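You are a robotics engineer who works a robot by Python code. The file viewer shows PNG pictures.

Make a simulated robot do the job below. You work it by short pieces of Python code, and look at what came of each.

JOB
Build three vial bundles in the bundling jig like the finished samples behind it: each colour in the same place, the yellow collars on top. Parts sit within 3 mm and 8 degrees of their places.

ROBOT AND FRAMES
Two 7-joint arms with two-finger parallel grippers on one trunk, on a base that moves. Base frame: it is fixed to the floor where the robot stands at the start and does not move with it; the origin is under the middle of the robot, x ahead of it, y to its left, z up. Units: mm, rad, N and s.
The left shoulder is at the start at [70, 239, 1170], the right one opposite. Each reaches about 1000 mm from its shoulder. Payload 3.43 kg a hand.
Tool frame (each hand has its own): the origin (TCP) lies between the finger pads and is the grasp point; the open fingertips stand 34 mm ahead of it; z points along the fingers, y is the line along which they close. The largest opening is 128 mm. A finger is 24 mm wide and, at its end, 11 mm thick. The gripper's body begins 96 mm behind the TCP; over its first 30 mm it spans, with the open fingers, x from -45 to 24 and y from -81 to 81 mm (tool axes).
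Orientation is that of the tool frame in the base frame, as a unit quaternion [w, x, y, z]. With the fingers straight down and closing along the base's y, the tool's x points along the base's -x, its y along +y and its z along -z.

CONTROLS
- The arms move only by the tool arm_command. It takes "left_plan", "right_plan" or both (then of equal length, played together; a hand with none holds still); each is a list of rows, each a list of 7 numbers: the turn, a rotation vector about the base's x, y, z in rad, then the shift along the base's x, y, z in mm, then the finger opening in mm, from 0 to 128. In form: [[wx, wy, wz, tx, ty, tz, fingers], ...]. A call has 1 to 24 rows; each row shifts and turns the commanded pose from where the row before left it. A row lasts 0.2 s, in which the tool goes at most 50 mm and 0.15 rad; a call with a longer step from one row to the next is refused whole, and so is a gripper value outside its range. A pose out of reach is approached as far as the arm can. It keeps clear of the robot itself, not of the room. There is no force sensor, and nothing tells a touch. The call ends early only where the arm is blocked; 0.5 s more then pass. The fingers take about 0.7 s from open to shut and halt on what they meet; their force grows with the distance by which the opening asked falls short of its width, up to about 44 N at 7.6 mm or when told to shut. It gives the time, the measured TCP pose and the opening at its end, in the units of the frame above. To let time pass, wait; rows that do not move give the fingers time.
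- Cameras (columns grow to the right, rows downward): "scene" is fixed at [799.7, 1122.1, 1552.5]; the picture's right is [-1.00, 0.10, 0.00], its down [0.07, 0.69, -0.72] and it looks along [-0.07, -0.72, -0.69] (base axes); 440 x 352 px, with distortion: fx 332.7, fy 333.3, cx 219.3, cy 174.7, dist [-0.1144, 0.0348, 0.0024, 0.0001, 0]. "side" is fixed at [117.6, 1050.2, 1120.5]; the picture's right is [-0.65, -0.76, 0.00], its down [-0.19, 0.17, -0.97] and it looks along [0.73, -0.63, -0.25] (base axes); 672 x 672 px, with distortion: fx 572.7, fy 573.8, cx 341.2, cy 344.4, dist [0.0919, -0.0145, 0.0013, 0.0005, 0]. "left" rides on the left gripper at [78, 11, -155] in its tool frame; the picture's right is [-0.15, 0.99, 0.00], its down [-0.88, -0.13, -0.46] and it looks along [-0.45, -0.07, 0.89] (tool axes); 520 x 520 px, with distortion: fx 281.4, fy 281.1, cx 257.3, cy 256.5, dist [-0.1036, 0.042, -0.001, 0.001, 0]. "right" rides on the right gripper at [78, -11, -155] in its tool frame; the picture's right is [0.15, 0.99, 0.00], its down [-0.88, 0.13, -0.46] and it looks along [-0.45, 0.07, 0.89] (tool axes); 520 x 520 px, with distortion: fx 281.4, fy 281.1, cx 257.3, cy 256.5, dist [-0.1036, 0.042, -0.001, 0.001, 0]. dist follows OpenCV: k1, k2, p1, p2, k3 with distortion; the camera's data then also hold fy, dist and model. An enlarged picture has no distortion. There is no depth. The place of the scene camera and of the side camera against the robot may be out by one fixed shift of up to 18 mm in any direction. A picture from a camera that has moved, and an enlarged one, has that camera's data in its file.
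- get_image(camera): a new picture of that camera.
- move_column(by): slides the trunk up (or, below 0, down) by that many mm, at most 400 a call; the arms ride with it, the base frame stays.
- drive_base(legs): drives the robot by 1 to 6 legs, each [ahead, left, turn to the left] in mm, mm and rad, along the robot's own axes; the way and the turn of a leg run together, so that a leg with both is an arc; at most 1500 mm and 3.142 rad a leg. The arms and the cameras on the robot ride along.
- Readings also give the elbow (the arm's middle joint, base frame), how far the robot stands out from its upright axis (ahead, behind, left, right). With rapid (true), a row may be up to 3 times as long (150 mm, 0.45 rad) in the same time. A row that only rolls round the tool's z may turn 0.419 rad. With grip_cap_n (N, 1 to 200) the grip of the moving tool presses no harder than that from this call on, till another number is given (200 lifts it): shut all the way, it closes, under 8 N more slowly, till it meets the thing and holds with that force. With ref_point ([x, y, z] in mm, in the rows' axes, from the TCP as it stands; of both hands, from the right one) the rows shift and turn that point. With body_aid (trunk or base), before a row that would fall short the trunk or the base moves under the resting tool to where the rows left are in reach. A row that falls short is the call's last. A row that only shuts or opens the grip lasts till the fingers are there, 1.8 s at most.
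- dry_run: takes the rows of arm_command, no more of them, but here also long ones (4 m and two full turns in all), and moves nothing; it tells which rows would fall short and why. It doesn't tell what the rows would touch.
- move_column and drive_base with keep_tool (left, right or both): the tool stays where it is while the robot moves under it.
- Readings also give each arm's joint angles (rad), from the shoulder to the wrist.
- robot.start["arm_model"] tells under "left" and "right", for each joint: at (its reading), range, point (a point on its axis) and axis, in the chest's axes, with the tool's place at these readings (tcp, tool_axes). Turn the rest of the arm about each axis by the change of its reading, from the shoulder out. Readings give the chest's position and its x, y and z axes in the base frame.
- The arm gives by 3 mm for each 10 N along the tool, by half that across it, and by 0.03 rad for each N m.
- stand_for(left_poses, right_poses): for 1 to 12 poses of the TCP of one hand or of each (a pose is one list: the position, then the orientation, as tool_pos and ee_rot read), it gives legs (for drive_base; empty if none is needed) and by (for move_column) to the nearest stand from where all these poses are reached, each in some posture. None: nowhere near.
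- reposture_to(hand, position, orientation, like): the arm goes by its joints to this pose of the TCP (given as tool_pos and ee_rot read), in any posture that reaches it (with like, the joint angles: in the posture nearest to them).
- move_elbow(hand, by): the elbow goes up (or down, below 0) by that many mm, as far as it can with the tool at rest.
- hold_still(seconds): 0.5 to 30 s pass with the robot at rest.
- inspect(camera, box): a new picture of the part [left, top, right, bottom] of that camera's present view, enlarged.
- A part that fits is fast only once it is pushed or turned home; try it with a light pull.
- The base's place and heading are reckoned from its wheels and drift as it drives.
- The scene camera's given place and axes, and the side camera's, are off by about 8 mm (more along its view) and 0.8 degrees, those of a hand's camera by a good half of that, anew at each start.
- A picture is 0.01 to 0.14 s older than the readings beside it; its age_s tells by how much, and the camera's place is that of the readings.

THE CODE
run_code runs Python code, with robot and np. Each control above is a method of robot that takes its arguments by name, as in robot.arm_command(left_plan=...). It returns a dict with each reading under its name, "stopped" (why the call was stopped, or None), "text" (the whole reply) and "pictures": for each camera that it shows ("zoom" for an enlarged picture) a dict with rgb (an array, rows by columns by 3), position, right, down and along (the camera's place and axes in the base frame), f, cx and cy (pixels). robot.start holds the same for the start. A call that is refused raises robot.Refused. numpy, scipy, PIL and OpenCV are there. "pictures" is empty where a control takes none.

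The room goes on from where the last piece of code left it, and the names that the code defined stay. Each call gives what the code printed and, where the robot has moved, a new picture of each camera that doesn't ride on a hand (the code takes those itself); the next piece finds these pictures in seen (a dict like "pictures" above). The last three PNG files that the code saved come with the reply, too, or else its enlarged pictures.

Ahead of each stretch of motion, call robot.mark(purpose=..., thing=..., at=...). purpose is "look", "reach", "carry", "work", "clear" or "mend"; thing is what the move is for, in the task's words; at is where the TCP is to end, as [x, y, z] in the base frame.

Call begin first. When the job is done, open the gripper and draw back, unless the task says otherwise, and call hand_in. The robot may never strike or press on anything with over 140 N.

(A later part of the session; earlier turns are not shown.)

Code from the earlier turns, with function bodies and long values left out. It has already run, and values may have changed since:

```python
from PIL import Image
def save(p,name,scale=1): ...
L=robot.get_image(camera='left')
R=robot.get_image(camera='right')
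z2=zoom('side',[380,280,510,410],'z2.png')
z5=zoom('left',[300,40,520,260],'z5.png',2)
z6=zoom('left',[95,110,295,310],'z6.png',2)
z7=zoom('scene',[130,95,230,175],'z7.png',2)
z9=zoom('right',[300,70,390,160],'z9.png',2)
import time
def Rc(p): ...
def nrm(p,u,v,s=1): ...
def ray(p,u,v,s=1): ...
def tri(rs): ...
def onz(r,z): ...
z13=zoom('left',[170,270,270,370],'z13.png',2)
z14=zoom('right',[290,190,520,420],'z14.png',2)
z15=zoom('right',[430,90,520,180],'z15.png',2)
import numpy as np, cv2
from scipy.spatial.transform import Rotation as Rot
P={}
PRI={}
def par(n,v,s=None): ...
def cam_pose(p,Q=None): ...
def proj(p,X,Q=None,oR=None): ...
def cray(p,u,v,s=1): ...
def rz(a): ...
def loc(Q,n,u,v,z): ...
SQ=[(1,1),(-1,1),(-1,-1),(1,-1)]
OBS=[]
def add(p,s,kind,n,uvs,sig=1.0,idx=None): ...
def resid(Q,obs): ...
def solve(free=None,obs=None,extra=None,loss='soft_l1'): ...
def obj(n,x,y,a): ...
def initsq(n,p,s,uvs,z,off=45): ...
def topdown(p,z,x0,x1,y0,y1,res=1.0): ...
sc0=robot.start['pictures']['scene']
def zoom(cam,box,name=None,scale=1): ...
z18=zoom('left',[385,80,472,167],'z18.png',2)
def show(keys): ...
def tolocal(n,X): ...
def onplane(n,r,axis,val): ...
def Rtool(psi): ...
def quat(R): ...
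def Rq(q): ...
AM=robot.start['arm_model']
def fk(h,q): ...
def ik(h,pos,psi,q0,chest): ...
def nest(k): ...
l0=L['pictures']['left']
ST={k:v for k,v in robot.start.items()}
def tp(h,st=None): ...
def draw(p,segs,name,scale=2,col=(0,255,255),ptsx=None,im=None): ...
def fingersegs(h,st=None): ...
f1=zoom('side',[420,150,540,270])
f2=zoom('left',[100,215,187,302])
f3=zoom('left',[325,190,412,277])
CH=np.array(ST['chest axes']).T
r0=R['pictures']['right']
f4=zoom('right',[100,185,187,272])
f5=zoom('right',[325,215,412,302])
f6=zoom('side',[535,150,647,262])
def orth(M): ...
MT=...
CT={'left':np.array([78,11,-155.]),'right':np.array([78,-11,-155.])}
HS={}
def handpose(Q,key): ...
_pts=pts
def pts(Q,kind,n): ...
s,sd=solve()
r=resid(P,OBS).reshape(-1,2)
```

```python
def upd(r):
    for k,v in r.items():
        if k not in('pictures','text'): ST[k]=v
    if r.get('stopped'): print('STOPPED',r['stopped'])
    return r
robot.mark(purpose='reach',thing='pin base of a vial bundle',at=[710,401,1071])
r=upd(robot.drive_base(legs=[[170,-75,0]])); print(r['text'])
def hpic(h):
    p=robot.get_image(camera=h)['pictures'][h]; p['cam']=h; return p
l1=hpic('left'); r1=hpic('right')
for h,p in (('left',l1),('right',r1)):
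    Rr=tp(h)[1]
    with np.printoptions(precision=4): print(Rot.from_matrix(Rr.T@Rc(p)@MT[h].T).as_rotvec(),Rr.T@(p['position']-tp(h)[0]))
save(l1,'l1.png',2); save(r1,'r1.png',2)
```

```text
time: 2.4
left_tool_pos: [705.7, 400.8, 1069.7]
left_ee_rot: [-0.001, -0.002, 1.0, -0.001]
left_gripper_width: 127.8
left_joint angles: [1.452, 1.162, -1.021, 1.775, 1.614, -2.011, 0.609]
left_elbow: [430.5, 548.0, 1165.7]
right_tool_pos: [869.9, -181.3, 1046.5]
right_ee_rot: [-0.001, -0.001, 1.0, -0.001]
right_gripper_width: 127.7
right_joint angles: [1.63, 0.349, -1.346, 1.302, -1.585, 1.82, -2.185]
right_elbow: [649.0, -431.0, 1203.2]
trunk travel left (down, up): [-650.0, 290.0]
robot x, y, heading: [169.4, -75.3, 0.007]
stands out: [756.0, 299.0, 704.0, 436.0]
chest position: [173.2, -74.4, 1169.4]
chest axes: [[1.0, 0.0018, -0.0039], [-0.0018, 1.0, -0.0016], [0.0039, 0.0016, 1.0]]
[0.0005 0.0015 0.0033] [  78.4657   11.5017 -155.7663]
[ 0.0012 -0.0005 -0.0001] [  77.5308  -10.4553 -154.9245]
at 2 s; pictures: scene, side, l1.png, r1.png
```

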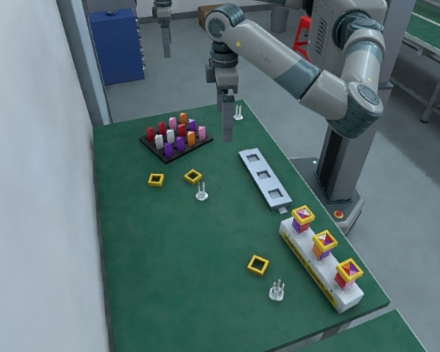

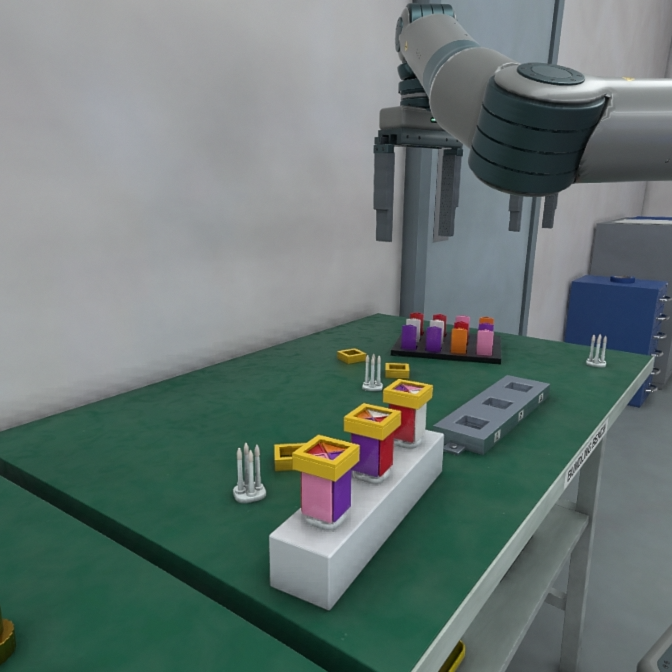

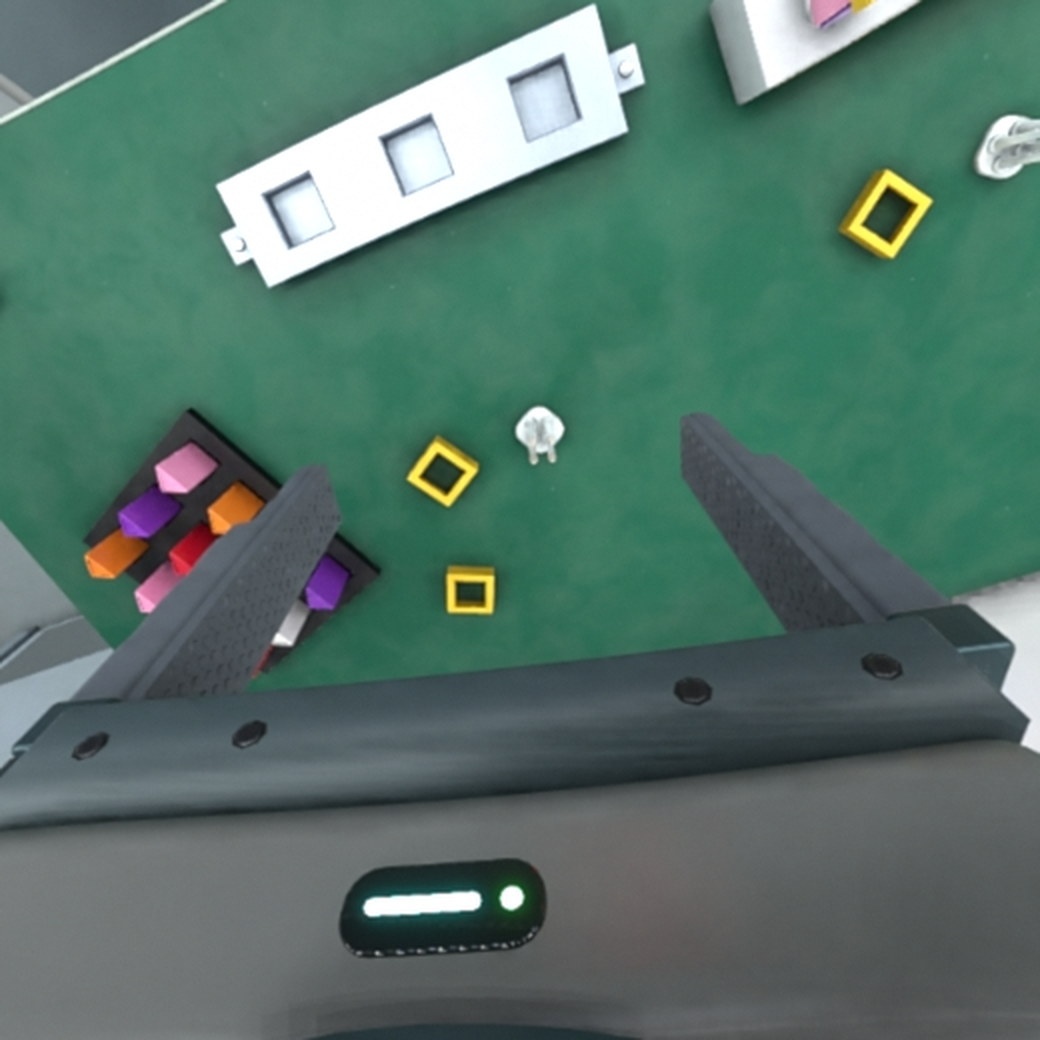

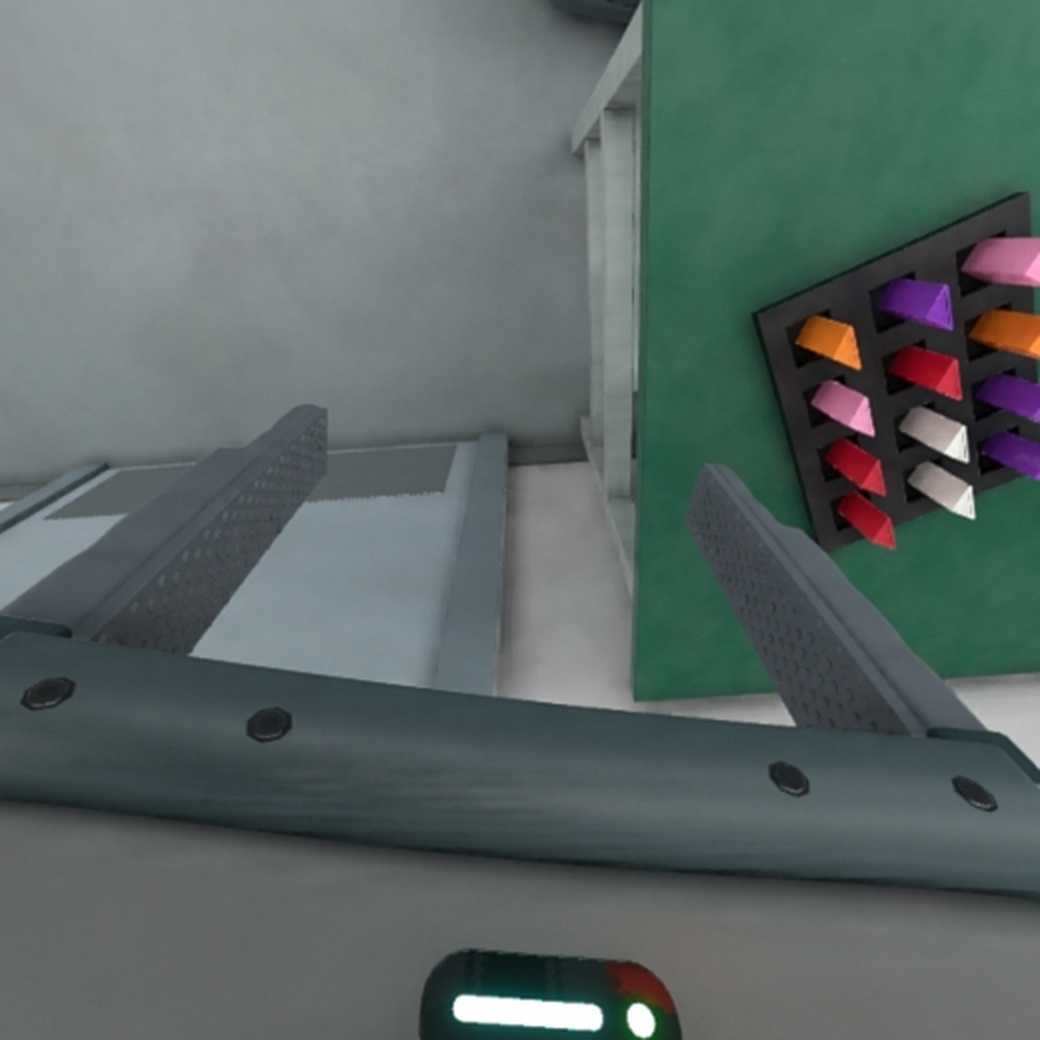

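```python
lib2=r'''
from scipy.ndimage import map_coordinates, gaussian_filter
HELD={}
def objpose(Q,n):
    if n=='jig' or n=='tray': return np.array([Q[n+'_x'],Q[n+'_y'],Q['zt']]),rz(Q[n+'_a'])
    R=rz(Q[n+'_a'])
    if (n+'_p') in Q: R=R@Rot.from_rotvec([Q[n+'_p'],Q[n+'_q'],0]).as_matrix()
    if n in HELD:   # pose in the hand's upright frame (x=-tool x, y=tool y, z=-tool z)
        t,Rh=handpose(Q,HELD[n]); Rh=Rh@np.diag([-1.,1,-1])
        return t+Rh@np.array([Q[n+'_x'],Q[n+'_y'],Q[n+'_z']]),Rh@R
    return np.array([Q[n+'_x'],Q[n+'_y'],Q['zt']+Q.get(n+'_z',0)]),R
SQA=np.array(SQ,float)
def ring(V): return np.stack([V,np.roll(V,-1,0)],1)
def sq(a,b,z,u0=0): return np.c_[u0+SQA[:,0]*a/2,SQA[:,1]*b/2,np.full(4,z)]
# vial frame: origin on the bore axis (incentre) at the TOP face, +x = outward normal of the wide face
def vtri(Q,ins=0):
    r=Q['vR']-ins; k=1+np.sqrt(2)
    return np.array([[r,r*k,0],[-r*np.sqrt(2),0,0],[r,-r*k,0]])
PIN=np.array([(1,0),(0,1),(-1,0),(0,-1)],float)
def ledges(Q,kind,n,ol):
    if kind=='jig': return ring(sq(Q['jL'],Q['jW'],Q['jH']))
    if kind=='pock': return np.concatenate([ring(sq(Q['jS'],Q['jS'],Q['jH'],k*Q['jP'])) for k in (1,0,-1)])
    if kind=='tray': return ring(sq(Q['tL'],Q['tW'],Q['tH']))
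    if kind=='collar':
        T=sq(Q['cW'],Q['cW'],Q['cH']);B=sq(Q['cW'],Q['cW'],0)
        return np.concatenate([ring(T),ring(sq(Q['cI'],Q['cI'],Q['cH'])),ring(B),np.stack([T,B],1)])
    if kind=='vial':
        T=vtri(Q); dz=np.array([0,0,-Q['vH']]); C=vtri(Q,Q['vrr']); E=[ring(T),ring(T+dz)]
        d=C[:,:2]-ol[:2]; d/=np.linalg.norm(d,axis=1)[:,None]; m=np.c_[-d[:,1],d[:,0],np.zeros(3)]*Q['vrr']
        E+=[np.stack([C+m,C+m+dz],1),np.stack([C-m,C-m+dz],1),ring(vtri(Q,Q['vW']))]
        return np.concatenate(E)
    if kind=='shaft':
        C=np.c_[PIN*Q['pR'],np.zeros(4)]; d=C[:,:2]-ol[:2]; d/=np.linalg.norm(d,axis=1)[:,None]; m=np.c_[-d[:,1],d[:,0],np.zeros(4)]*Q['pr']
        a=np.array([0,0,25.]);b=np.array([0,0,43.])
        return np.concatenate([np.stack([C+m+a,C+m+b],1),np.stack([C-m+a,C-m+b],1)])
def edges(Q,kind,n,o):
    t,R=objpose(Q,n); return ledges(Q,kind,n,R.T@(o-t))@R.T+t
def tips(Q,n):
    t,R=objpose(Q,n); return np.c_[PIN*Q['pR'],np.full(4,Q['pH'])]@R.T+t
def box(t,R,lo,hi):
    N=np.r_[R.T,-R.T]; return N,np.r_[hi,-np.array(lo)]+N@t
def solids(n,kind):
    t,R=objpose(P,n)
    if kind=='vial':
        s=np.sqrt(.5); N=np.array([[1,0,0],[-s,s,0],[-s,-s,0],[0,0,1],[0,0,-1],[0,1,0],[0,-1,0]])@R.T
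        return [(N,np.array([P['vR']]*3+[0,P['vH'],14.5,14.5])+N@t)]
    if kind=='collar':
        a=P['cW']/2;b=P['cI']/2;H=P['cH']
        return [box(t,R,[b,-a,0],[a,a,H]),box(t,R,[-a,-a,0],[-b,a,H]),box(t,R,[-a,b,0],[a,a,H]),box(t,R,[-a,-a,0],[a,-b,H])]
    if kind=='base':
        S=[]
        for c in PIN*P['pR']:
            N=np.array([[np.cos(a),np.sin(a),0] for a in np.arange(8)*np.pi/4]+[[0,0,1],[0,0,-1]])@R.T
            S.append((N,np.array([2.5]*8+[P['pH']-3,0])+N@(t+R@np.r_[c,0])))
        return S
    if kind=='jig': return [box(t,R,[-P['jL']/2,-P['jW']/2,0],[P['jL']/2,P['jW']/2,P['jH']])]
    if kind=='tray': return [box(t,R,[-P['tL']/2,-P['tW']/2,0],[P['tL']/2,P['tW']/2,P['tH']])]
WORLD={}  # name -> kind, things as they stand now
CUR={}    # hand -> present state key
def allsolids(extra=True):
    S=[]
    for n,k in WORLD.items(): S+=[(n,)+s for s in solids(n,k)]
    for h,key in CUR.items():
        t,R=handpose(P,key); w=HS[key]['w']/2
        S+=[('hand',)+box(t,R,[-12.5,w,-15],[12.5,w+12.5,34.5]),('hand',)+box(t,R,[-12.5,-w-12.5,-15],[12.5,-w,34.5]),
            ('hand',)+box(t,R,[-13,w,-96],[13,w+19,-11]),('hand',)+box(t,R,[-13,-w-19,-96],[13,-w,-11]),('hand',)+box(t,R,[-46,-83,-126],[27,83,-94])]
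    return S
def hidden(X,o,S,own,grow=0.6):
    hid=np.zeros(len(X),bool); D=o-X
    for n,N,b in S:
        bb=b+(-0.35 if n==own else grow)
        num=bb[None]-X@N.T; den=D@N.T
        with np.errstate(divide='ignore',invalid='ignore'): tt=num/den
        lo=np.where(den<0,tt,-np.inf).max(1); hi=np.where(den>0,tt,np.inf).min(1)
        hid|=(np.maximum(lo,0)<np.minimum(hi,1))
    return hid
def gimg(p):
    if 'g' not in p: p['g']=[gaussian_filter(np.asarray(p['rgb'])[...,c].astype(np.float32),0.8) for c in range(3)]
    return p['g']
def measure(p,kind,n,rad=1.5,step=7,thr=2.5,only=None,S=None):
    o,Rm=cam_pose(p); E=edges(P,kind,n,o); S=allsolids() if S is None else S; G=gimg(p); H,W=G[0].shape
    I=[];UV=[]
    skip=set()
    if kind=='vial':
        dv=E[6:12,0].mean(0)-o; side=np.cross(dv,[0,0,1]); ss=(E[6:12,0]-o)@side
        skip=set(range(6,12))-{6+int(np.argmax(ss)),6+int(np.argmin(ss))}|{12,13,14}
    for i,(A,B) in enumerate(E):
        if i in skip or (only is not None and i not in only): continue
        if min((A-o)@Rm[:,2],(B-o)@Rm[:,2])<20: continue
        a,b=proj(p,np.array([A,B]),oR=(o,Rm)); Ln=np.linalg.norm(b-a); L3=np.linalg.norm(B-A)
        if Ln<10: continue
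        m=int(min(Ln/step,60))+1; e=min(0.25,2.2/L3); s=np.linspace(e,1-e,m); X=A+s[:,None]*(B-A)
        uv=proj(p,X,oR=(o,Rm)); tg=(b-a)/Ln; nv=np.array([-tg[1],tg[0]])
        rp=max(2.5,rad*p['f']/((X.mean(0)-o)@Rm[:,2]))
        ok=~hidden(X,o,S,n)&(uv[:,0]>rp+4)&(uv[:,0]<W-rp-5)&(uv[:,1]>rp+4)&(uv[:,1]<H-rp-5)
        if not ok.any(): continue
        uv=uv[ok]; ks=np.arange(-rp-1,rp+1.01,0.5); ts=np.arange(-3,4)
        Z=uv[:,None,None]+ks[None,:,None,None]*nv+ts[None,None,:,None]*tg
        pr=np.stack([map_coordinates(g,[Z[...,1],Z[...,0]],order=1).mean(2) for g in G],-1)
        gr=np.linalg.norm(pr[:,2:]-pr[:,:-2],axis=-1); kk=ks[1:-1]
        for j in range(len(uv)):
            g=gr[j]; pk=np.where((g[1:-1]>=g[:-2])&(g[1:-1]>g[2:])&(g[1:-1]>thr))[0]+1
            if not len(pk): continue
            q=pk[np.argmax(np.sqrt(g[pk])*np.exp(-0.5*(kk[pk]/(0.8*rp))**2))]
            d=0.5*(g[q-1]-g[q+1])/(g[q-1]-2*g[q]+g[q+1])*0.5
            I.append(i);UV.append(uv[j]+(kk[q]+d)*nv)
    if not I: return None
    I=np.array(I); cnt=np.bincount(I)[I]
    mmpx=((E.mean((0,1))-o)@Rm[:,2])/p['f']
    sig=np.maximum(0.5,0.08/mmpx)*np.sqrt(np.maximum(1,cnt/3))
    return dict(p=p,kind=kind,n=n,I=I,uv=np.array(UV),sig=sig,mmpx=mmpx)
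def findtips(p,n,rad=2.0,S=None):
    o,Rm=cam_pose(p); X=tips(P,n); uv=proj(p,X,oR=(o,Rm)); S=allsolids() if S is None else S
    g=np.asarray(p['rgb']).astype(np.float32); g=g[...,0]+0.3*g[...,1]-0.3*g[...,2]; H,W=g.shape
    k=p['f']/((X.mean(0)-o)@Rm[:,2]); s=max(0.8,0.42*k)
    D=gaussian_filter(g,s)-gaussian_filter(g,1.8*s); I=[];UV=[]
    hid=hidden(X,o,S,n)
    for i in range(4):
        r=int(rad*k)+1; u,v=np.round(uv[i]).astype(int)
        if hid[i] or not(r+2<u<W-r-3 and r+2<v<H-r-3): continue
        w=D[v-r:v+r+1,u-r:u+r+1]; a,b=np.unravel_index(np.argmax(w),w.shape)
        if min(a,b)==0 or max(a,b)==2*r: continue
        da=0.5*(w[a-1,b]-w[a+1,b])/(w[a-1,b]-2*w[a,b]+w[a+1,b]); db=0.5*(w[a,b-1]-w[a,b+1])/(w[a,b-1]-2*w[a,b]+w[a,b+1])
        I.append(i);UV.append([u-r+b+db,v-r+a+da])
    if not I: return None
    return dict(p=p,kind='tips',n=n,I=np.array(I),uv=np.array(UV),sig=np.full(len(I),max(0.6,0.15*k)),mmpx=1/k)
def gres(Q,g,cache=None,raw=False):
    p=g['p']
    if cache is None: oR=cam_pose(p,Q)
    else:
        k=(p['cam'],p.get('pose'),p.get('epoch'),tuple(p['position']))
        if k not in cache: cache[k]=cam_pose(p,Q)
        oR=cache[k]
    if g['kind']=='tips':
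        r=proj(p,tips(Q,g['n'])[g['I']],Q,oR)-g['uv']
        return r.ravel() if raw else (r/g['sig'][:,None]).ravel()
    E=edges(Q,g['kind'],g['n'],oR[0]); uv=proj(p,E.reshape(-1,3),Q,oR).reshape(-1,2,2)[g['I']]
    t=uv[:,1]-uv[:,0]; t/=np.linalg.norm(t,axis=1)[:,None]; d=g['uv']-uv[:,0]
    r=t[:,0]*d[:,1]-t[:,1]*d[:,0]
    return r if raw else r/g['sig']
def fit(free,GS,obs=(),extra=None,nfev=15,fs=1.0):
    GS=[g for g in GS if g is not None]; free=list(dict.fromkeys(free))
    pri=[n for n in free if n in PRI]
    def blocks(Q,sel=None):
        c={}; return [gres(Q,g,c) for g in (GS if sel is None else [GS[i] for i in sel])]
    def rest(Q):
        r=[resid(Q,obs)] if len(obs) else []
        return np.concatenate(r+[np.zeros(0)])
    def prior(Q):
        r=[np.array([(Q[n]-PRI[n][0])/PRI[n][1] for n in pri])]
        if extra: r.append(np.atleast_1d(extra(Q)))
        return np.concatenate(r)
    class Spy(dict):
        def __getitem__(s,k): s.used.add(k); return dict.__getitem__(s,k)
        def get(s,k,d=None): s.used.add(k); return dict.get(s,k,d)
    dep=[]
    for g in GS:
        q=Spy(P); q.used=set(); gres(q,g); dep.append(q.used)
    q=Spy(P); q.used=set(); rest(q); drest=q.used
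    lam=1e-6
    for it in range(nfev):
        B=blocks(P); off=np.r_[0,np.cumsum([len(b) for b in B])].astype(int); r1=rest(P); r2=prior(P)
        r=np.concatenate(B+[r1,r2]); J=np.zeros((len(r),len(free))); n1=off[-1]; n2=n1+len(r1)
        for j,n in enumerate(free):
            h=1e-6 if (n[-2:] in('_a','_p','_q','_f') or n[-3:-1] in('_r','_W')) else 1e-3
            Q=dict(P); Q[n]+=h; sel=[i for i in range(len(GS)) if n in dep[i]]
            for i,b in zip(sel,blocks(Q,sel)): J[off[i]:off[i+1],j]=(b-B[i])/h
            if n in drest: J[n1:n2,j]=(rest(Q)-r1)/h
            J[n2:,j]=(prior(Q)-r2)/h
        dx=np.zeros(len(free))
        for k in range(8):
            rr=r+J@dx; w=np.ones(len(r))
            if it>0 or k>0: w[:n2]=1/(1+(rr[:n2]/fs)**2)
            Hm=J.T@(J*w[:,None]); sc=np.sqrt(np.diag(Hm))+1e-9
            dx=-np.linalg.solve(Hm/np.outer(sc,sc)+1e-10*np.eye(len(free)),J.T@(w*r)/sc)/sc
        for n,d in zip(free,dx): P[n]+=float(d)
        C=np.linalg.inv(Hm/np.outer(sc,sc)+1e-10*np.eye(len(free))); sd=np.sqrt(np.abs(np.diag(C)))/sc
        if np.max(np.abs(dx)/sd)<0.15: break
    return dict(zip(free,sd))
def report(GS):
    for g in GS:
        if g is None: continue
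        r=gres(P,g,raw=True)*g['mmpx']; print(g['p']['cam'],g['p'].get('pose',''),g['kind'],g['n'],len(r),'med|r| %.2f  p90 %.2f mm'%(np.median(np.abs(r)),np.percentile(np.abs(r),90)))
def overlay(p,GS,name,scale=2,lines=True):
    im=draw(p,[],None,scale); o=cam_pose(p)[0]
    for g in GS:
        if g is None or g['p'] is not p: continue
        if g['kind']=='tips': draw(p,[],None,scale,ptsx=tips(P,g['n']),im=im)
        elif lines: draw(p,edges(P,g['kind'],g['n'],o)[np.unique(g['I'])],None,scale,im=im)
        for uv in (g['uv']+.5)*scale-.5: cv2.circle(im,tuple(int(a) for a in np.round(uv*16)),16,(0,0,0) if g['kind']=='tips' else (255,120,0),-1,cv2.LINE_AA,4)
    if name: Image.fromarray(im).save(name)
    return im
NS=[0]
def newstate(h,sp=1.0,sr=0.002):
    NS[0]+=1; key=h[0].upper()+'s%d'%NS[0]; p=hpic(h); p['pose']=key; p['tcp']=tp(h)[0]
    HS[key]=dict(hand=h,pic=p,w=ST[h+'_gripper_width'],tcp=p['tcp'],read=tp(h),cmd=(CMD[h][0].copy(),CMD[h][1].copy()) if h in CMD else None,q=ST[h+'_joint angles'])
    for i in range(3): par(key+'_t%d'%i,0,sp); par(key+'_r%d'%i,0,sr)
    CUR[h]=key; return key
def spars(key): return [key+'_%s%d'%(a,i) for a in 'tr' for i in range(3)]
FULL={'left':(520,520),'right':(520,520),'side':(672,672),'scene':(440,352)}
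def look(cam,X,margin=8,mins=None):
    # enlarged picture round the 3D points X
    ref=HS[CUR[cam]]['pic'] if cam in CUR else REF[cam]; W,H=FULL[cam]
    uv=proj(ref,np.atleast_2d(X)); lo=uv.min(0)-margin; hi=uv.max(0)+margin; c=(lo+hi)/2
    s=max((hi[0]-lo[0]),(hi[1]-lo[1])*W/H,(mins or W/6+0.5)); s=min(s,W); sz=np.array([s,s*H/W])
    lo=np.clip(c-sz/2,0,np.array([W,H])-sz); p=zoom(cam,[lo[0],lo[1],lo[0]+sz[0],lo[1]+sz[1]])
    if cam in CUR: p['pose']=CUR[cam]; p['tcp']=ref['tcp']
    return p
'''
CMD={}
exec(lib2)
REF={'scene':sc0,'side':dict(robot.start['pictures']['side'],cam='side')}
for n,v,s in [('vR',6.3,0.5),('vH',53.5,2),('vrr',0.6,0.4),('vW',1.7,0.5),('pr',2.55,0.5)]: par(n,v,s)
par('e0_x',0,3);par('e0_y',0,3);par('e0_a',0,0.005)
for key,ps in (('L0',(z5,z6,z13,z18,f2,f3,l0)),('R0',(z9,z14,z15,f4,f5,r0))):
    for i in range(3): par(key+'_t%d'%i,0,1.0); par(key+'_r%d'%i,0,0.002)
    for p in ps: p['pose']=key; p['tcp']=HS[key]['tcp']
for n in ('cA','cB','cC','s1','s2','s3'): WORLD[n]='collar'
for n in ('bA','bB','bC'): WORLD[n]='base'
WORLD['jig']='jig'; WORLD['tray']='tray'
kL=newstate('left'); kR=newstate('right')
print(HS[kL]['pic']['position'],l1['position'],HS[kL]['pic']['along'],l1['along'])
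# vials on the tray grid
VC=[['pink','orange','purple','purple'],['purple','red','white','white'],['orange','pink','red','red']]
tops=[[(547,260),(411,252),(283,244),(155,235)],[(548,225),(421,217),(297,209),(175,202)],[(551,194),(430,186),(310,179),(194,172)]]
tsc=[[(627,288),(530,333),(432,381),(329,429)],[(542,227),(447,269),(349,314),(247,360)],[(461,169),(368,209),(271,251),(170,296)]]
for i in range(3):
    for j in range(4):
        X,e=tri([cray(z2,*tops[i][j]),cray(z7,*tsc[i][j],2)]); n='v%d%d'%(i,j)
        print(n,VC[i][j],X,e,tolocal('tray',X))
        obj(n,X[0],X[1],124.4); par(n+'_z',58,3); WORLD[n]='vial'
```

```text
[ 627.5  412.3 1225.6] [ 627.5  412.3 1225.6] [ 0.45 -0.07 -0.89] [ 0.45 -0.07 -0.89]
v00 pink [759.54 124.03 841.69] [0.2, 0.2] [-74.86  60.74  57.88]
v01 orange [801.58 152.27 841.52] [0.6, 0.6] [-24.21  60.25  57.71]
v02 purple [842.23 179.95 841.06] [0.3, 0.3] [24.97 60.08 57.25]
v03 purple [883.4  208.13 841.4 ] [0.5, 0.5] [74.87 60.03 57.59]
v10 purple [793.69  75.21 841.79] [0.3, 0.3] [-74.31   1.17  57.98]
v11 red [835.19 102.73 841.72] [0.5, 0.5] [-24.52   0.38  57.91]
v12 white [876.33 130.8  841.64] [0.3, 0.3] [25.29  0.25 57.83]
v13 white [917.7  158.55 841.35] [0.5, 0.5] [75.1  -0.26 57.54]
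v20 orange [827.98  24.83 841.15] [0.3, 0.3] [-74.53 -59.77  57.34]
v21 pink [869.03  52.92 841.45] [0.3, 0.3] [-24.79 -59.83  57.64]
v22 red [910.37  81.28 841.5 ] [0.6, 0.6] [ 25.34 -59.83  57.69]
v23 red [951.72 109.08 841.1 ] [0.2, 0.2] [ 75.17 -60.3   57.29]
at 2 s; pictures: none, as the robot has not moved
```

```python
def corners(n):
    k=WORLD[n]; o=np.array([0,0,2000.])
    if k=='base': t,R=objpose(P,n); return np.r_[tips(P,n),sq(32,32,0)@R.T+t]
    return edges(P,k,n,o).reshape(-1,3)
VN=['v%d%d'%(i,j) for i in range(3) for j in range(4)]
def opars(n): return [n+s for s in ('_x','_y','_a')]
PICS=[]  # (pic, [(kind,name)])
def shot(cam,names,X=None,**k):
    p=look(cam,np.concatenate([corners(n) for n in names]) if X is None else X,**k); it=[]
    for n in names:
        kd=WORLD[n]
        it+= [('jig',n),('pock',n)] if kd=='jig' else [('tips',n),('shaft',n)] if kd=='base' else [(kd,n)]
    return dict(p=p,it=it,S=None)
def meas(shots,rad=1.5):
    GS=[]
    for s in shots:
        S=allsolids()
        for kd,n in s['it']:
            g=findtips(s['p'],n,max(rad,1.5),S) if kd=='tips' else measure(s['p'],kd,n,rad,S=S)
            if g is not None: GS.append(g)
    return GS
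def jigpart(k): return np.array([loc(P,'jig',(2-k)*P['jP']+a*46,b*37,P['jH']) for a,b in SQ])
shL=[shot('left',['jig'],jigpart(k)) for k in (1,2,3)]+[shot('left',[n]) for n in ('cA','cB','cC','bA')]+[shot('left',['v00','v10','v20','v01','tray'],np.r_[corners('v00'),corners('v20')])]
shR=[shot('right',['v20','v21','v10','v11','tray'],np.r_[corners('v20'),corners('v11')]),shot('right',['v22','v23','v12','v13','tray'],np.r_[corners('v22'),corners('v13'),corners('v23')])]
shS=[shot('side',['jig']),shot('side',VN+['tray']),shot('side',['cA','cB','bA']),shot('side',['bB']),shot('side',['bC','cC'])]
shC=[shot('scene',['jig']),shot('scene',VN+['tray']),shot('scene',['cA','cB','bA']),shot('scene',['bB']),shot('scene',['bC','cC'])]
t0=time.time()
G=meas(shS+shC,2.0); fit(sum([opars(n)+[n+'_z'] for n in VN],[]),[g for g in G if g['kind']=='vial'])
G=meas(shL,5.0); fit(spars(kL),[g for g in G if g['kind'] in('jig','collar')])
G=meas(shR,5.0); fit(spars(kR),G)
print([P[k] for k in spars(kL)+spars(kR)])
G=meas(shL+shR+shS+shC,1.5); print(time.time()-t0)
overlay(shL[1]['p'],G,'a.png'); overlay(shS[1]['p'],G,'b.png'); overlay(shR[0]['p'],G,'c.png')
```

```text
[-0.14534530591757883, -0.021182790899104197, 0.7337734628312567, 0.0022224109019983564, -0.0033190475717621046, 0.0011766588627189311, 0.08989058854252083, 0.39410355981353046, 1.1224646902307667, -0.0012467811803718646, 0.004746102599560596, -0.0024460622981820725]
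4.961283206939697
at 2 s; pictures: a.png, b.png, c.png
```

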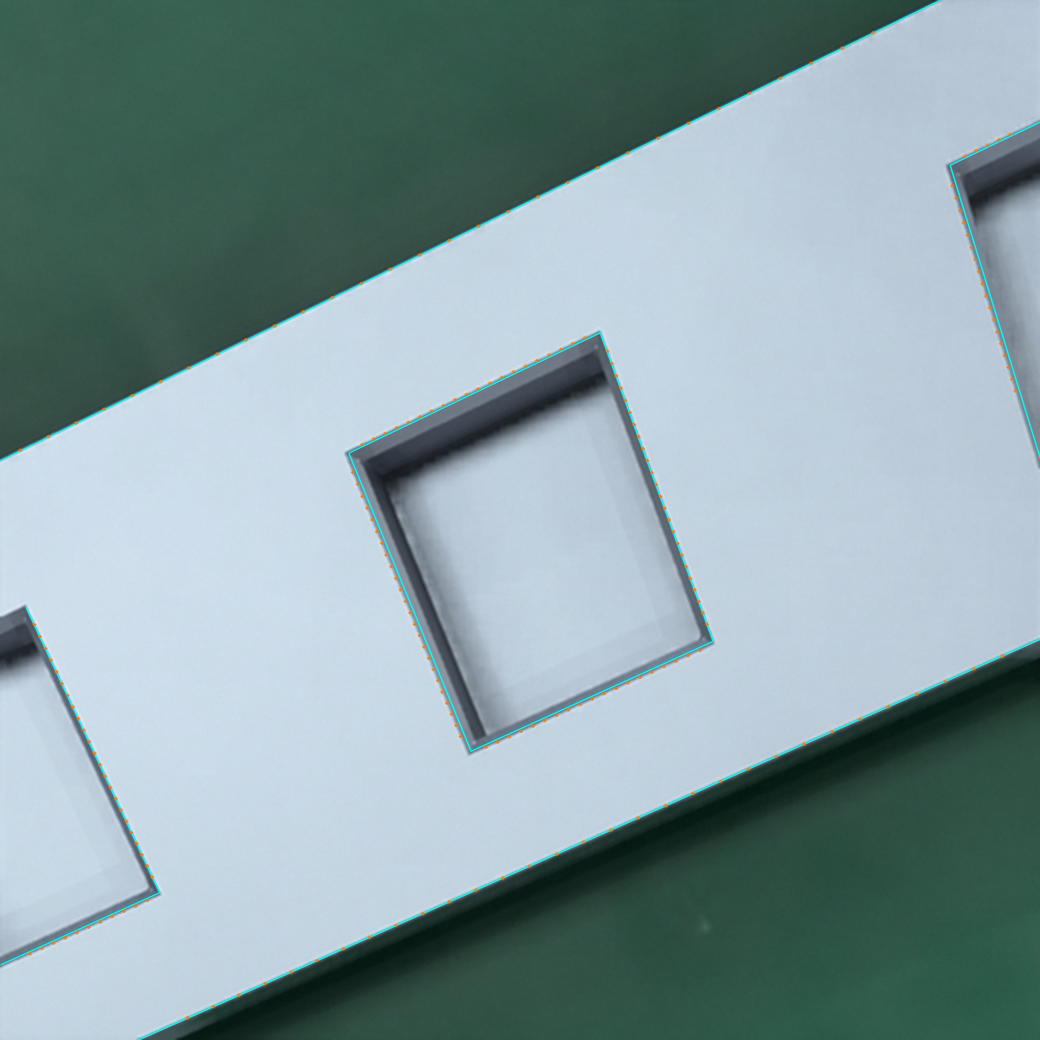

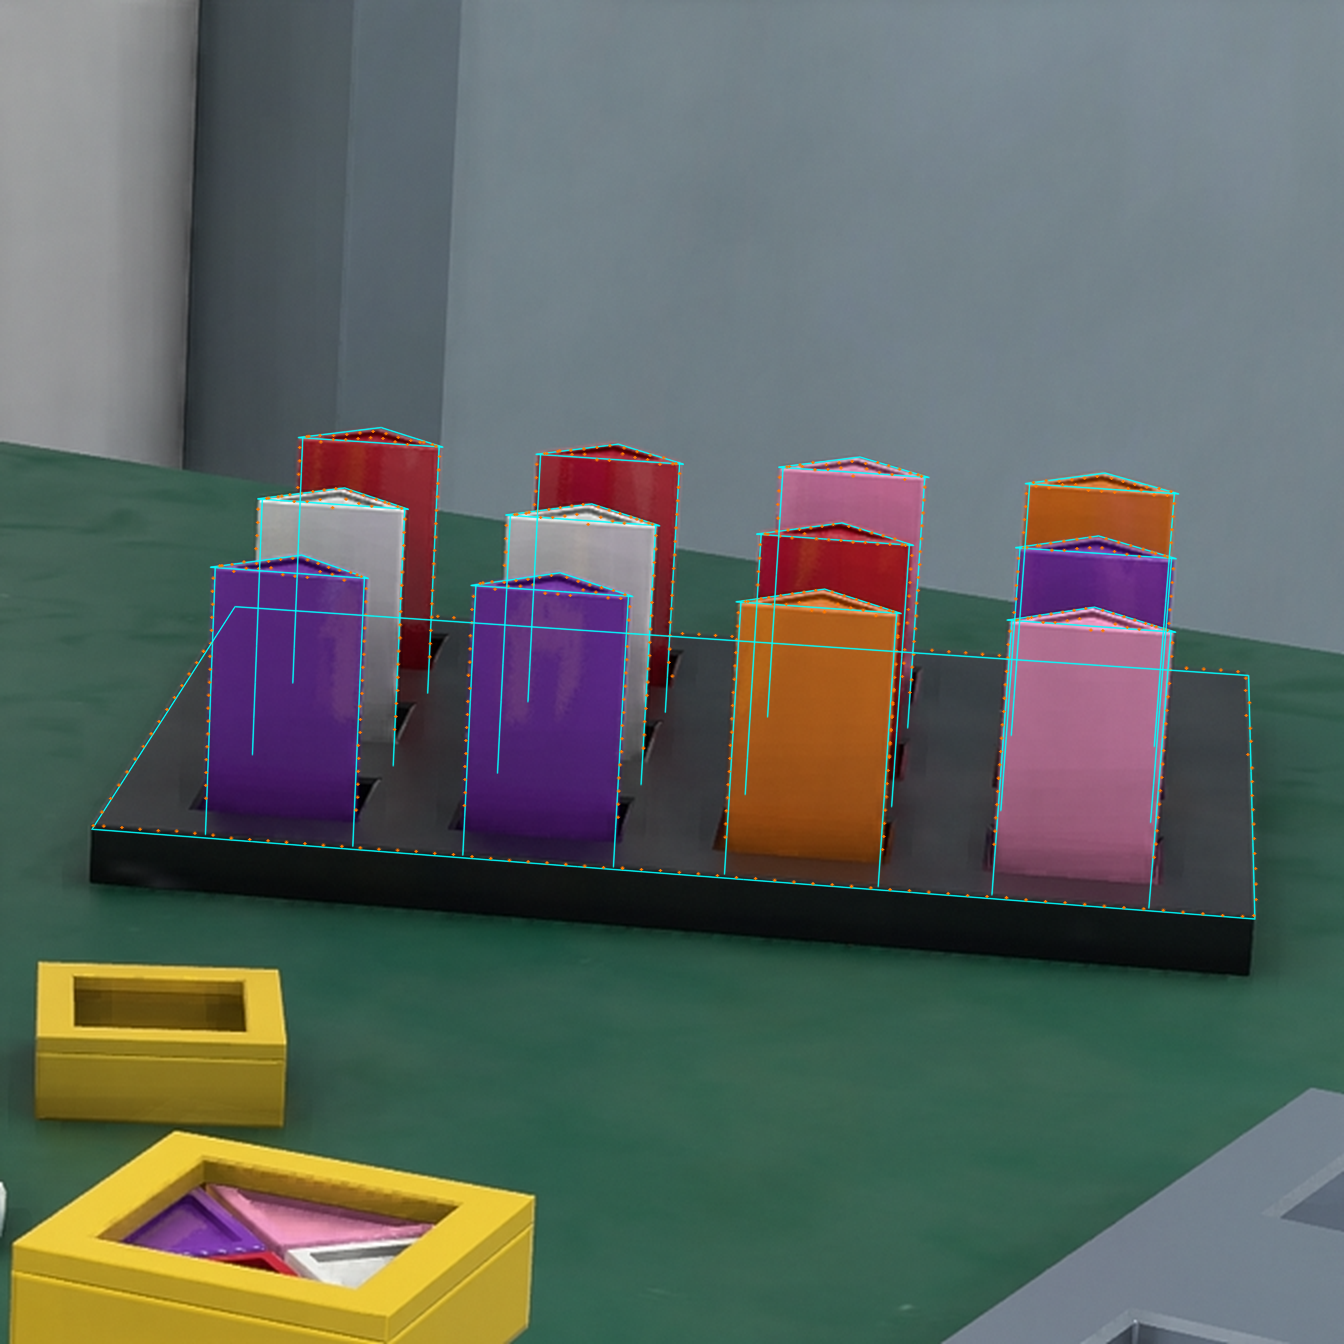

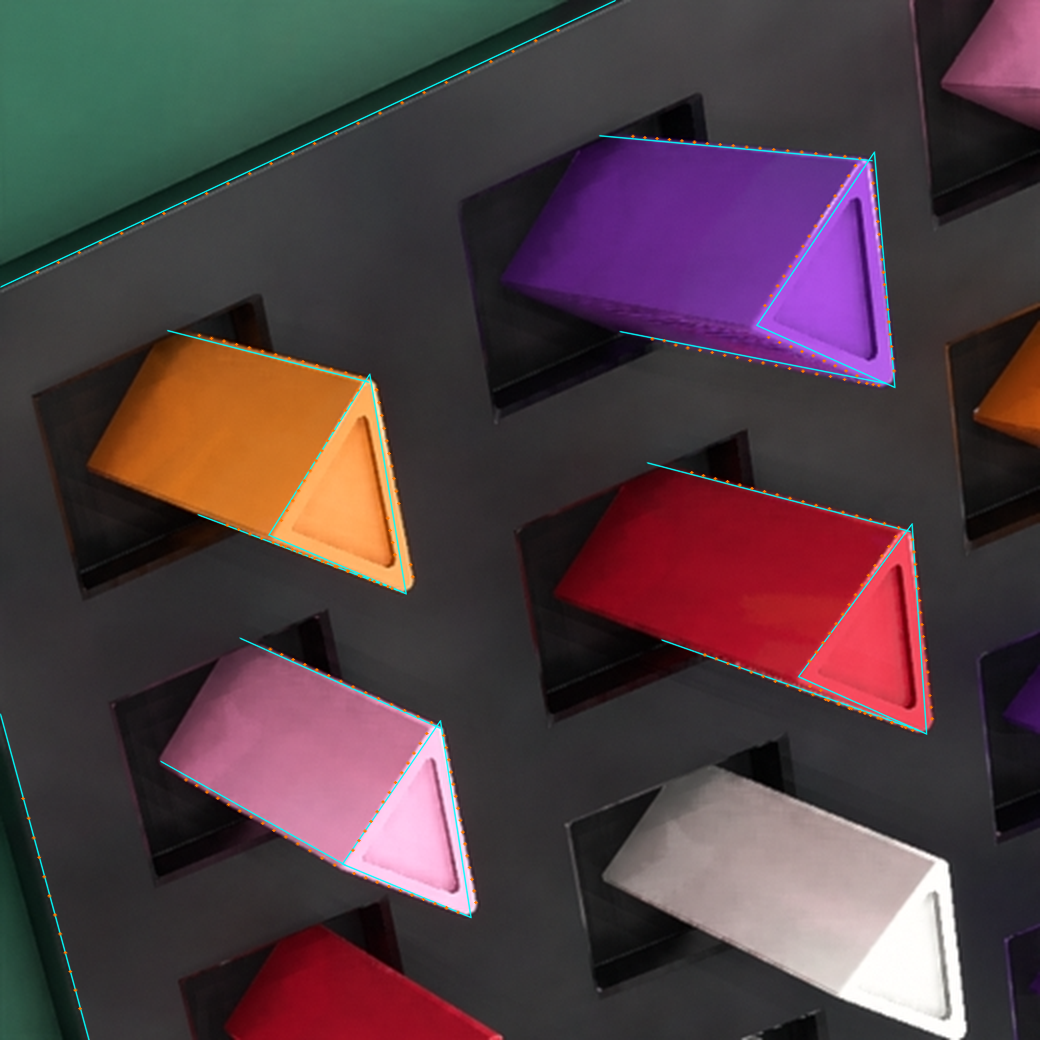

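```python
OBS[:]=[o for o in OBS if o[1] in('fing','jigbot','traybot') or o[2] in('s1','s2','s3','bB','bC','bA')]
OBS[:]=[o[:5]+(max(o[5],1.5),) for o in OBS]
def oldshot(p,it): return dict(p=p,it=it)
shO=[oldshot(z6,[('jig','jig'),('pock','jig')]),oldshot(f2,[('jig','jig'),('pock','jig')]),oldshot(z13,[('collar','cA'),('shaft','bA')]),oldshot(f3,[('collar','cC')]),oldshot(z18,[('collar','s2')]),
     oldshot(z14,[('tray','tray'),('collar','cA')]+[('vial',n) for n in('v00','v20','v21','v22','v23')]),oldshot(z15,[('jig','jig')]),oldshot(f5,[('vial','v20'),('tray','tray')])]
def measold(shots,cur,rad=1.5):
    global CUR
    keep=dict(CUR); CUR.clear(); CUR.update(cur); G=meas(shots,rad); CUR.clear(); CUR.update(keep); return G
CAL=[c+'_%s%d'%(a,i) for c in('scene','side','left','right') for a in 'rt' for i in range(3)]+[c+'_f' for c in('scene','side','left','right')]+[h+'_%s%d'%(a,i) for h in('left','right') for a in 'TW' for i in range(3)]+['fo','fw','zt','e0_x','e0_y','e0_a']
DIM=['jL','jW','jH','jP','jS','tL','tW','tH','cW','cH','cI','pR','pH','vR','vrr','pr']
def allobj(): return sum([opars(n) for n in WORLD],[])+[n+'_z' for n in VN+['s1','s2','s3']]
def tie(Q):
    z=np.array([Q[n+'_z'] for n in VN]); return (z-z.mean())/0.05
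for it in range(3):
    G0=measold(shO,{'left':'L0','right':'R0'},1.5 if it<2 else 0.8); G1=meas(shL+shR+shS+shC,1.5 if it<2 else 0.8)
    sd=fit(CAL+DIM+allobj()+spars(kL)+spars(kR)+spars('L0')+spars('R0'),G0+G1,OBS,tie)
show(CAL+DIM+allobj()); print({k:round(float(v),2) for k,v in sd.items() if k in('zt','jig_x','jig_y','jL','pH','bB_x','bB_y','bA_x','bA_y','left_t0','left_t1','left_t2')})
for k in ('L0','R0',kL,kR): print(k,np.array([P[a] for a in spars(k)])*[1,1,1,1e3,1e3,1e3],handpose(P,k)[0])
report([g for g in G0+G1 if g['kind']!='vial'])
overlay(shL[6]['p'],G1,'a.png'); overlay(shS[2]['p'],G1,'b.png'); overlay(shL[7]['p'],G1,'c.png')
```

```text
{'scene_r0': 0.2, 'scene_r1': 0.12, 'scene_r2': 0.18, 'scene_t0': 9.6, 'scene_t1': 5.07, 'scene_t2': -3.09, 'side_r0': -0.83, 'side_r1': 0.47, 'side_r2': -0.37, 'side_t0': -7.43, 'side_t1': 6.29, 'side_t2': -5.81, 'left_r0': 0.32, 'left_r1': 0.37, 'left_r2': -0.28, 'left_t0': 2.06, 'left_t1': 1.89, 'left_t2': -2.34, 'right_r0': 0.09, 'right_r1': 0.05, 'right_r2': -0.23, 'right_t0': -0.16, 'right_t1': -0.97, 'right_t2': 7.32, 'scene_f': 0.0003, 'side_f': -0.0017, 'left_f': 0.0014, 'right_f': 0.0032, 'left_T0': -0.4, 'left_T1': -1.27, 'left_T2': -1.07, 'left_W0': 0.0, 'left_W1': -0.0, 'left_W2': -0.0, 'right_T0': 1.64, 'right_T1': -0.16, 'right_T2': -0.9, 'right_W0': -0.0, 'right_W1': 0.0, 'right_W2': 0.0, 'fo': 0.98, 'fw': 23.77, 'zt': 783.24, 'e0_x': -0.21, 'e0_y': -0.29, 'e0_a': 0.02, 'jL': 268.41, 'jW': 71.32, 'jH': 21.49, 'jP': 89.66, 'jS': 38.98, 'tL': 214.63, 'tW': 182.95, 'tH': 11.15, 'cW': 41.92, 'cH': 14.41, 'cI': 29.44, 'pR': 9.75, 'pH': 57.2, 'vR': 6.76, 'vrr': 1.09, 'pr': 2.47, 'cA_x': 799.63, 'cA_y': 330.15, 'cA_a': 44.57, 'cB_x': 920.98, 'cB_y': 332.57, 'cB_a': -100.25, 'cC_x': 646.08, 'cC_y': 679.6, 'cC_a':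 -123.65, 's1_x': 523.19, 's1_y': 606.29, 's1_a': -161.47, 's2_x': 492.62, 's2_y': 691.18, 's2_a': -160.39, 's3_x': 462.63, 's3_y': 775.06, 's3_a': -160.26, 'bA_x': 775.93, 'bA_y': 414.87, 'bA_a': -138.55, 'bB_x': 600.71, 'bB_y': -10.04, 'bB_a': -157.59, 'bC_x': 614.21, 'bC_y': 760.43, 'bC_a': 162.1, 'jig_x': 570.14, 'jig_y': 357.1, 'jig_a': 102.92, 'tray_x': 855.21, 'tray_y': 116.06, 'tray_a': 34.63, 'v00_x': 759.53, 'v00_y': 123.36, 'v00_a': 124.59, 'v01_x': 800.52, 'v01_y': 151.6, 'v01_a': 124.47, 'v02_x': 841.55, 'v02_y': 180.0, 'v02_a': 124.93, 'v03_x': 882.55, 'v03_y': 208.24, 'v03_a': 124.39, 'v10_x': 793.45, 'v10_y': 74.11, 'v10_a': 124.46, 'v11_x': 834.5, 'v11_y': 102.39, 'v11_a': 124.36, 'v12_x': 875.52, 'v12_y': 130.64, 'v12_a': 124.64, 'v13_x': 916.54, 'v13_y': 158.91, 'v13_a': 124.64, 'v20_x': 827.39, 'v20_y': 24.89, 'v20_a': 124.55, 'v21_x': 868.4, 'v21_y': 53.09, 'v21_a': 124.63, 'v22_x': 909.43, 'v22_y': 81.43, 'v22_a': 124.6, 'v23_x': 950.44, 'v23_y': 109.66, 'v23_a': 124.53, 'v00_z': 57.19, 'v01_z': 57.19, 'v02_z': 57.14, 'v03_z': 57.14, 'v10_z': 57.19, 'v11_z': 57.12, 'v12_z': 57.2, 'v13_z': 57.19, 'v20_z': 57.14, 'v21_z': 57.17, 'v22_z': 57.12, 'v23_z': 57.13, 's1_z': 101.26, 's2_z': 100.94, 's3_z': 100.67}
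{'left_t0': 1.49, 'left_t1': 1.35, 'left_t2': 1.47, 'zt': 1.63, 'jL': 0.89, 'pH': 0.2, 'bA_x': 1.46, 'bA_y': 1.63, 'bB_x': 1.47, 'bB_y': 1.48, 'jig_x': 1.53, 'jig_y': 1.57}
L0 [-0.22 -0.05  0.14 -0.31  1.04 -0.24] [ 540.2   473.71 1071.91]
R0 [ 0.19  0.02 -0.54 -0.46 -0.53 -0.18] [ 701.6  -107.19 1047.48]
Ls1 [ 0.42 -0.05  0.45  0.5  -0.33  1.04] [ 705.79  399.65 1071.88]
Rs2 [-0.33 -0.04 -0.01  0.55  0.67 -0.08] [ 868.48 -181.14 1047.34]
left L0 jig jig 139 med|r| 0.19  p90 0.38 mm
left L0 pock jig 105 med|r| 0.09  p90 0.17 mm
left L0 jig jig 50 med|r| 0.08  p90 0.30 mm
left L0 pock jig 74 med|r| 0.05  p90 0.08 mm
left L0 collar cA 91 med|r| 0.03  p90 0.08 mm
left L0 shaft bA 26 med|r| 0.09  p90 0.20 mm
left L0 collar cC 118 med|r| 0.04  p90 0.12 mm
left L0 collar s2 315 med|r| 0.08  p90 0.18 mm
right R0 tray tray 90 med|r| 0.45  p90 0.72 mm
right R0 collar cA 78 med|r| 0.08  p90 0.37 mm
right R0 jig jig 41 med|r| 0.02  p90 0.06 mm
right R0 tray tray 32 med|r| 0.07  p90 0.12 mm
left Ls1 jig jig 102 med|r| 0.08  p90 0.18 mm
left Ls1 pock jig 121 med|r| 0.02  p90 0.05 mm
left Ls1 jig jig 62 med|r| 0.07  p90 0.13 mm
left Ls1 pock jig 150 med|r| 0.02  p90 0.04 mm
left Ls1 jig jig 94 med|r| 0.07  p90 0.24 mm
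left Ls1 pock jig 118 med|r| 0.01  p90 0.03 mm
left Ls1 collar cA 193 med|r| 0.06  p90 0.15 mm
left Ls1 collar cB 172 med|r| 0.09  p90 0.15 mm
left Ls1 collar cC 249 med|r| 0.07  p90 0.11 mm
left Ls1 tips bA 8 med|r| 0.15  p90 0.20 mm
left Ls1 shaft bA 31 med|r| 0.06  p90 0.18 mm
left Ls1 tray tray 78 med|r| 0.20  p90 0.34 mm
right Rs2 tray tray 40 med|r| 0.07  p90 0.12 mm
right Rs2 tray tray 31 med|r| 0.04  p90 0.10 mm
side  jig jig 192 med|r| 0.25  p90 0.49 mm
side  pock jig 171 med|r| 0.06  p90 0.13 mm
side  tray tray 110 med|r| 0.13  p90 0.34 mm
side  collar cA 142 med|r| 0.04  p90 0.28 mm
side  collar cB 135 med|r| 0.07  p90 0.24 mm
side  tips bA 8 med|r| 0.12  p90 0.28 mm
side  shaft bA 63 med|r| 0.04  p90 0.10 mm
side  tips bB 8 med|r| 0.16  p90 0.77 mm
side  shaft bB 56 med|r| 0.05  p90 0.12 mm
side  tips bC 8 med|r| 0.04  p90 0.07 mm
side  shaft bC 91 med|r| 0.05  p90 0.12 mm
side  collar cC 146 med|r| 0.07  p90 0.22 mm
scene  jig jig 114 med|r| 0.12  p90 0.38 mm
scene  pock jig 82 med|r| 0.12  p90 0.33 mm
scene  tray tray 90 med|r| 0.13  p90 0.31 mm
scene  collar cA 91 med|r| 0.09  p90 0.18 mm
scene  collar cB 94 med|r| 0.09  p90 0.21 mm
scene  tips bA 8 med|r| 0.07  p90 0.14 mm
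scene  shaft bA 24 med|r| 0.17  p90 0.81 mm
scene  tips bB 8 med|r| 0.28  p90 0.65 mm
scene  shaft bB 24 med|r| 0.13  p90 0.30 mm
scene  tips bC 8 med|r| 0.05  p90 0.12 mm
scene  shaft bC 24 med|r| 0.09  p90 0.31 mm
scene  collar cC 116 med|r| 0.07  p90 0.17 mm
at 2 s; pictures: a.png, b.png, c.png
```

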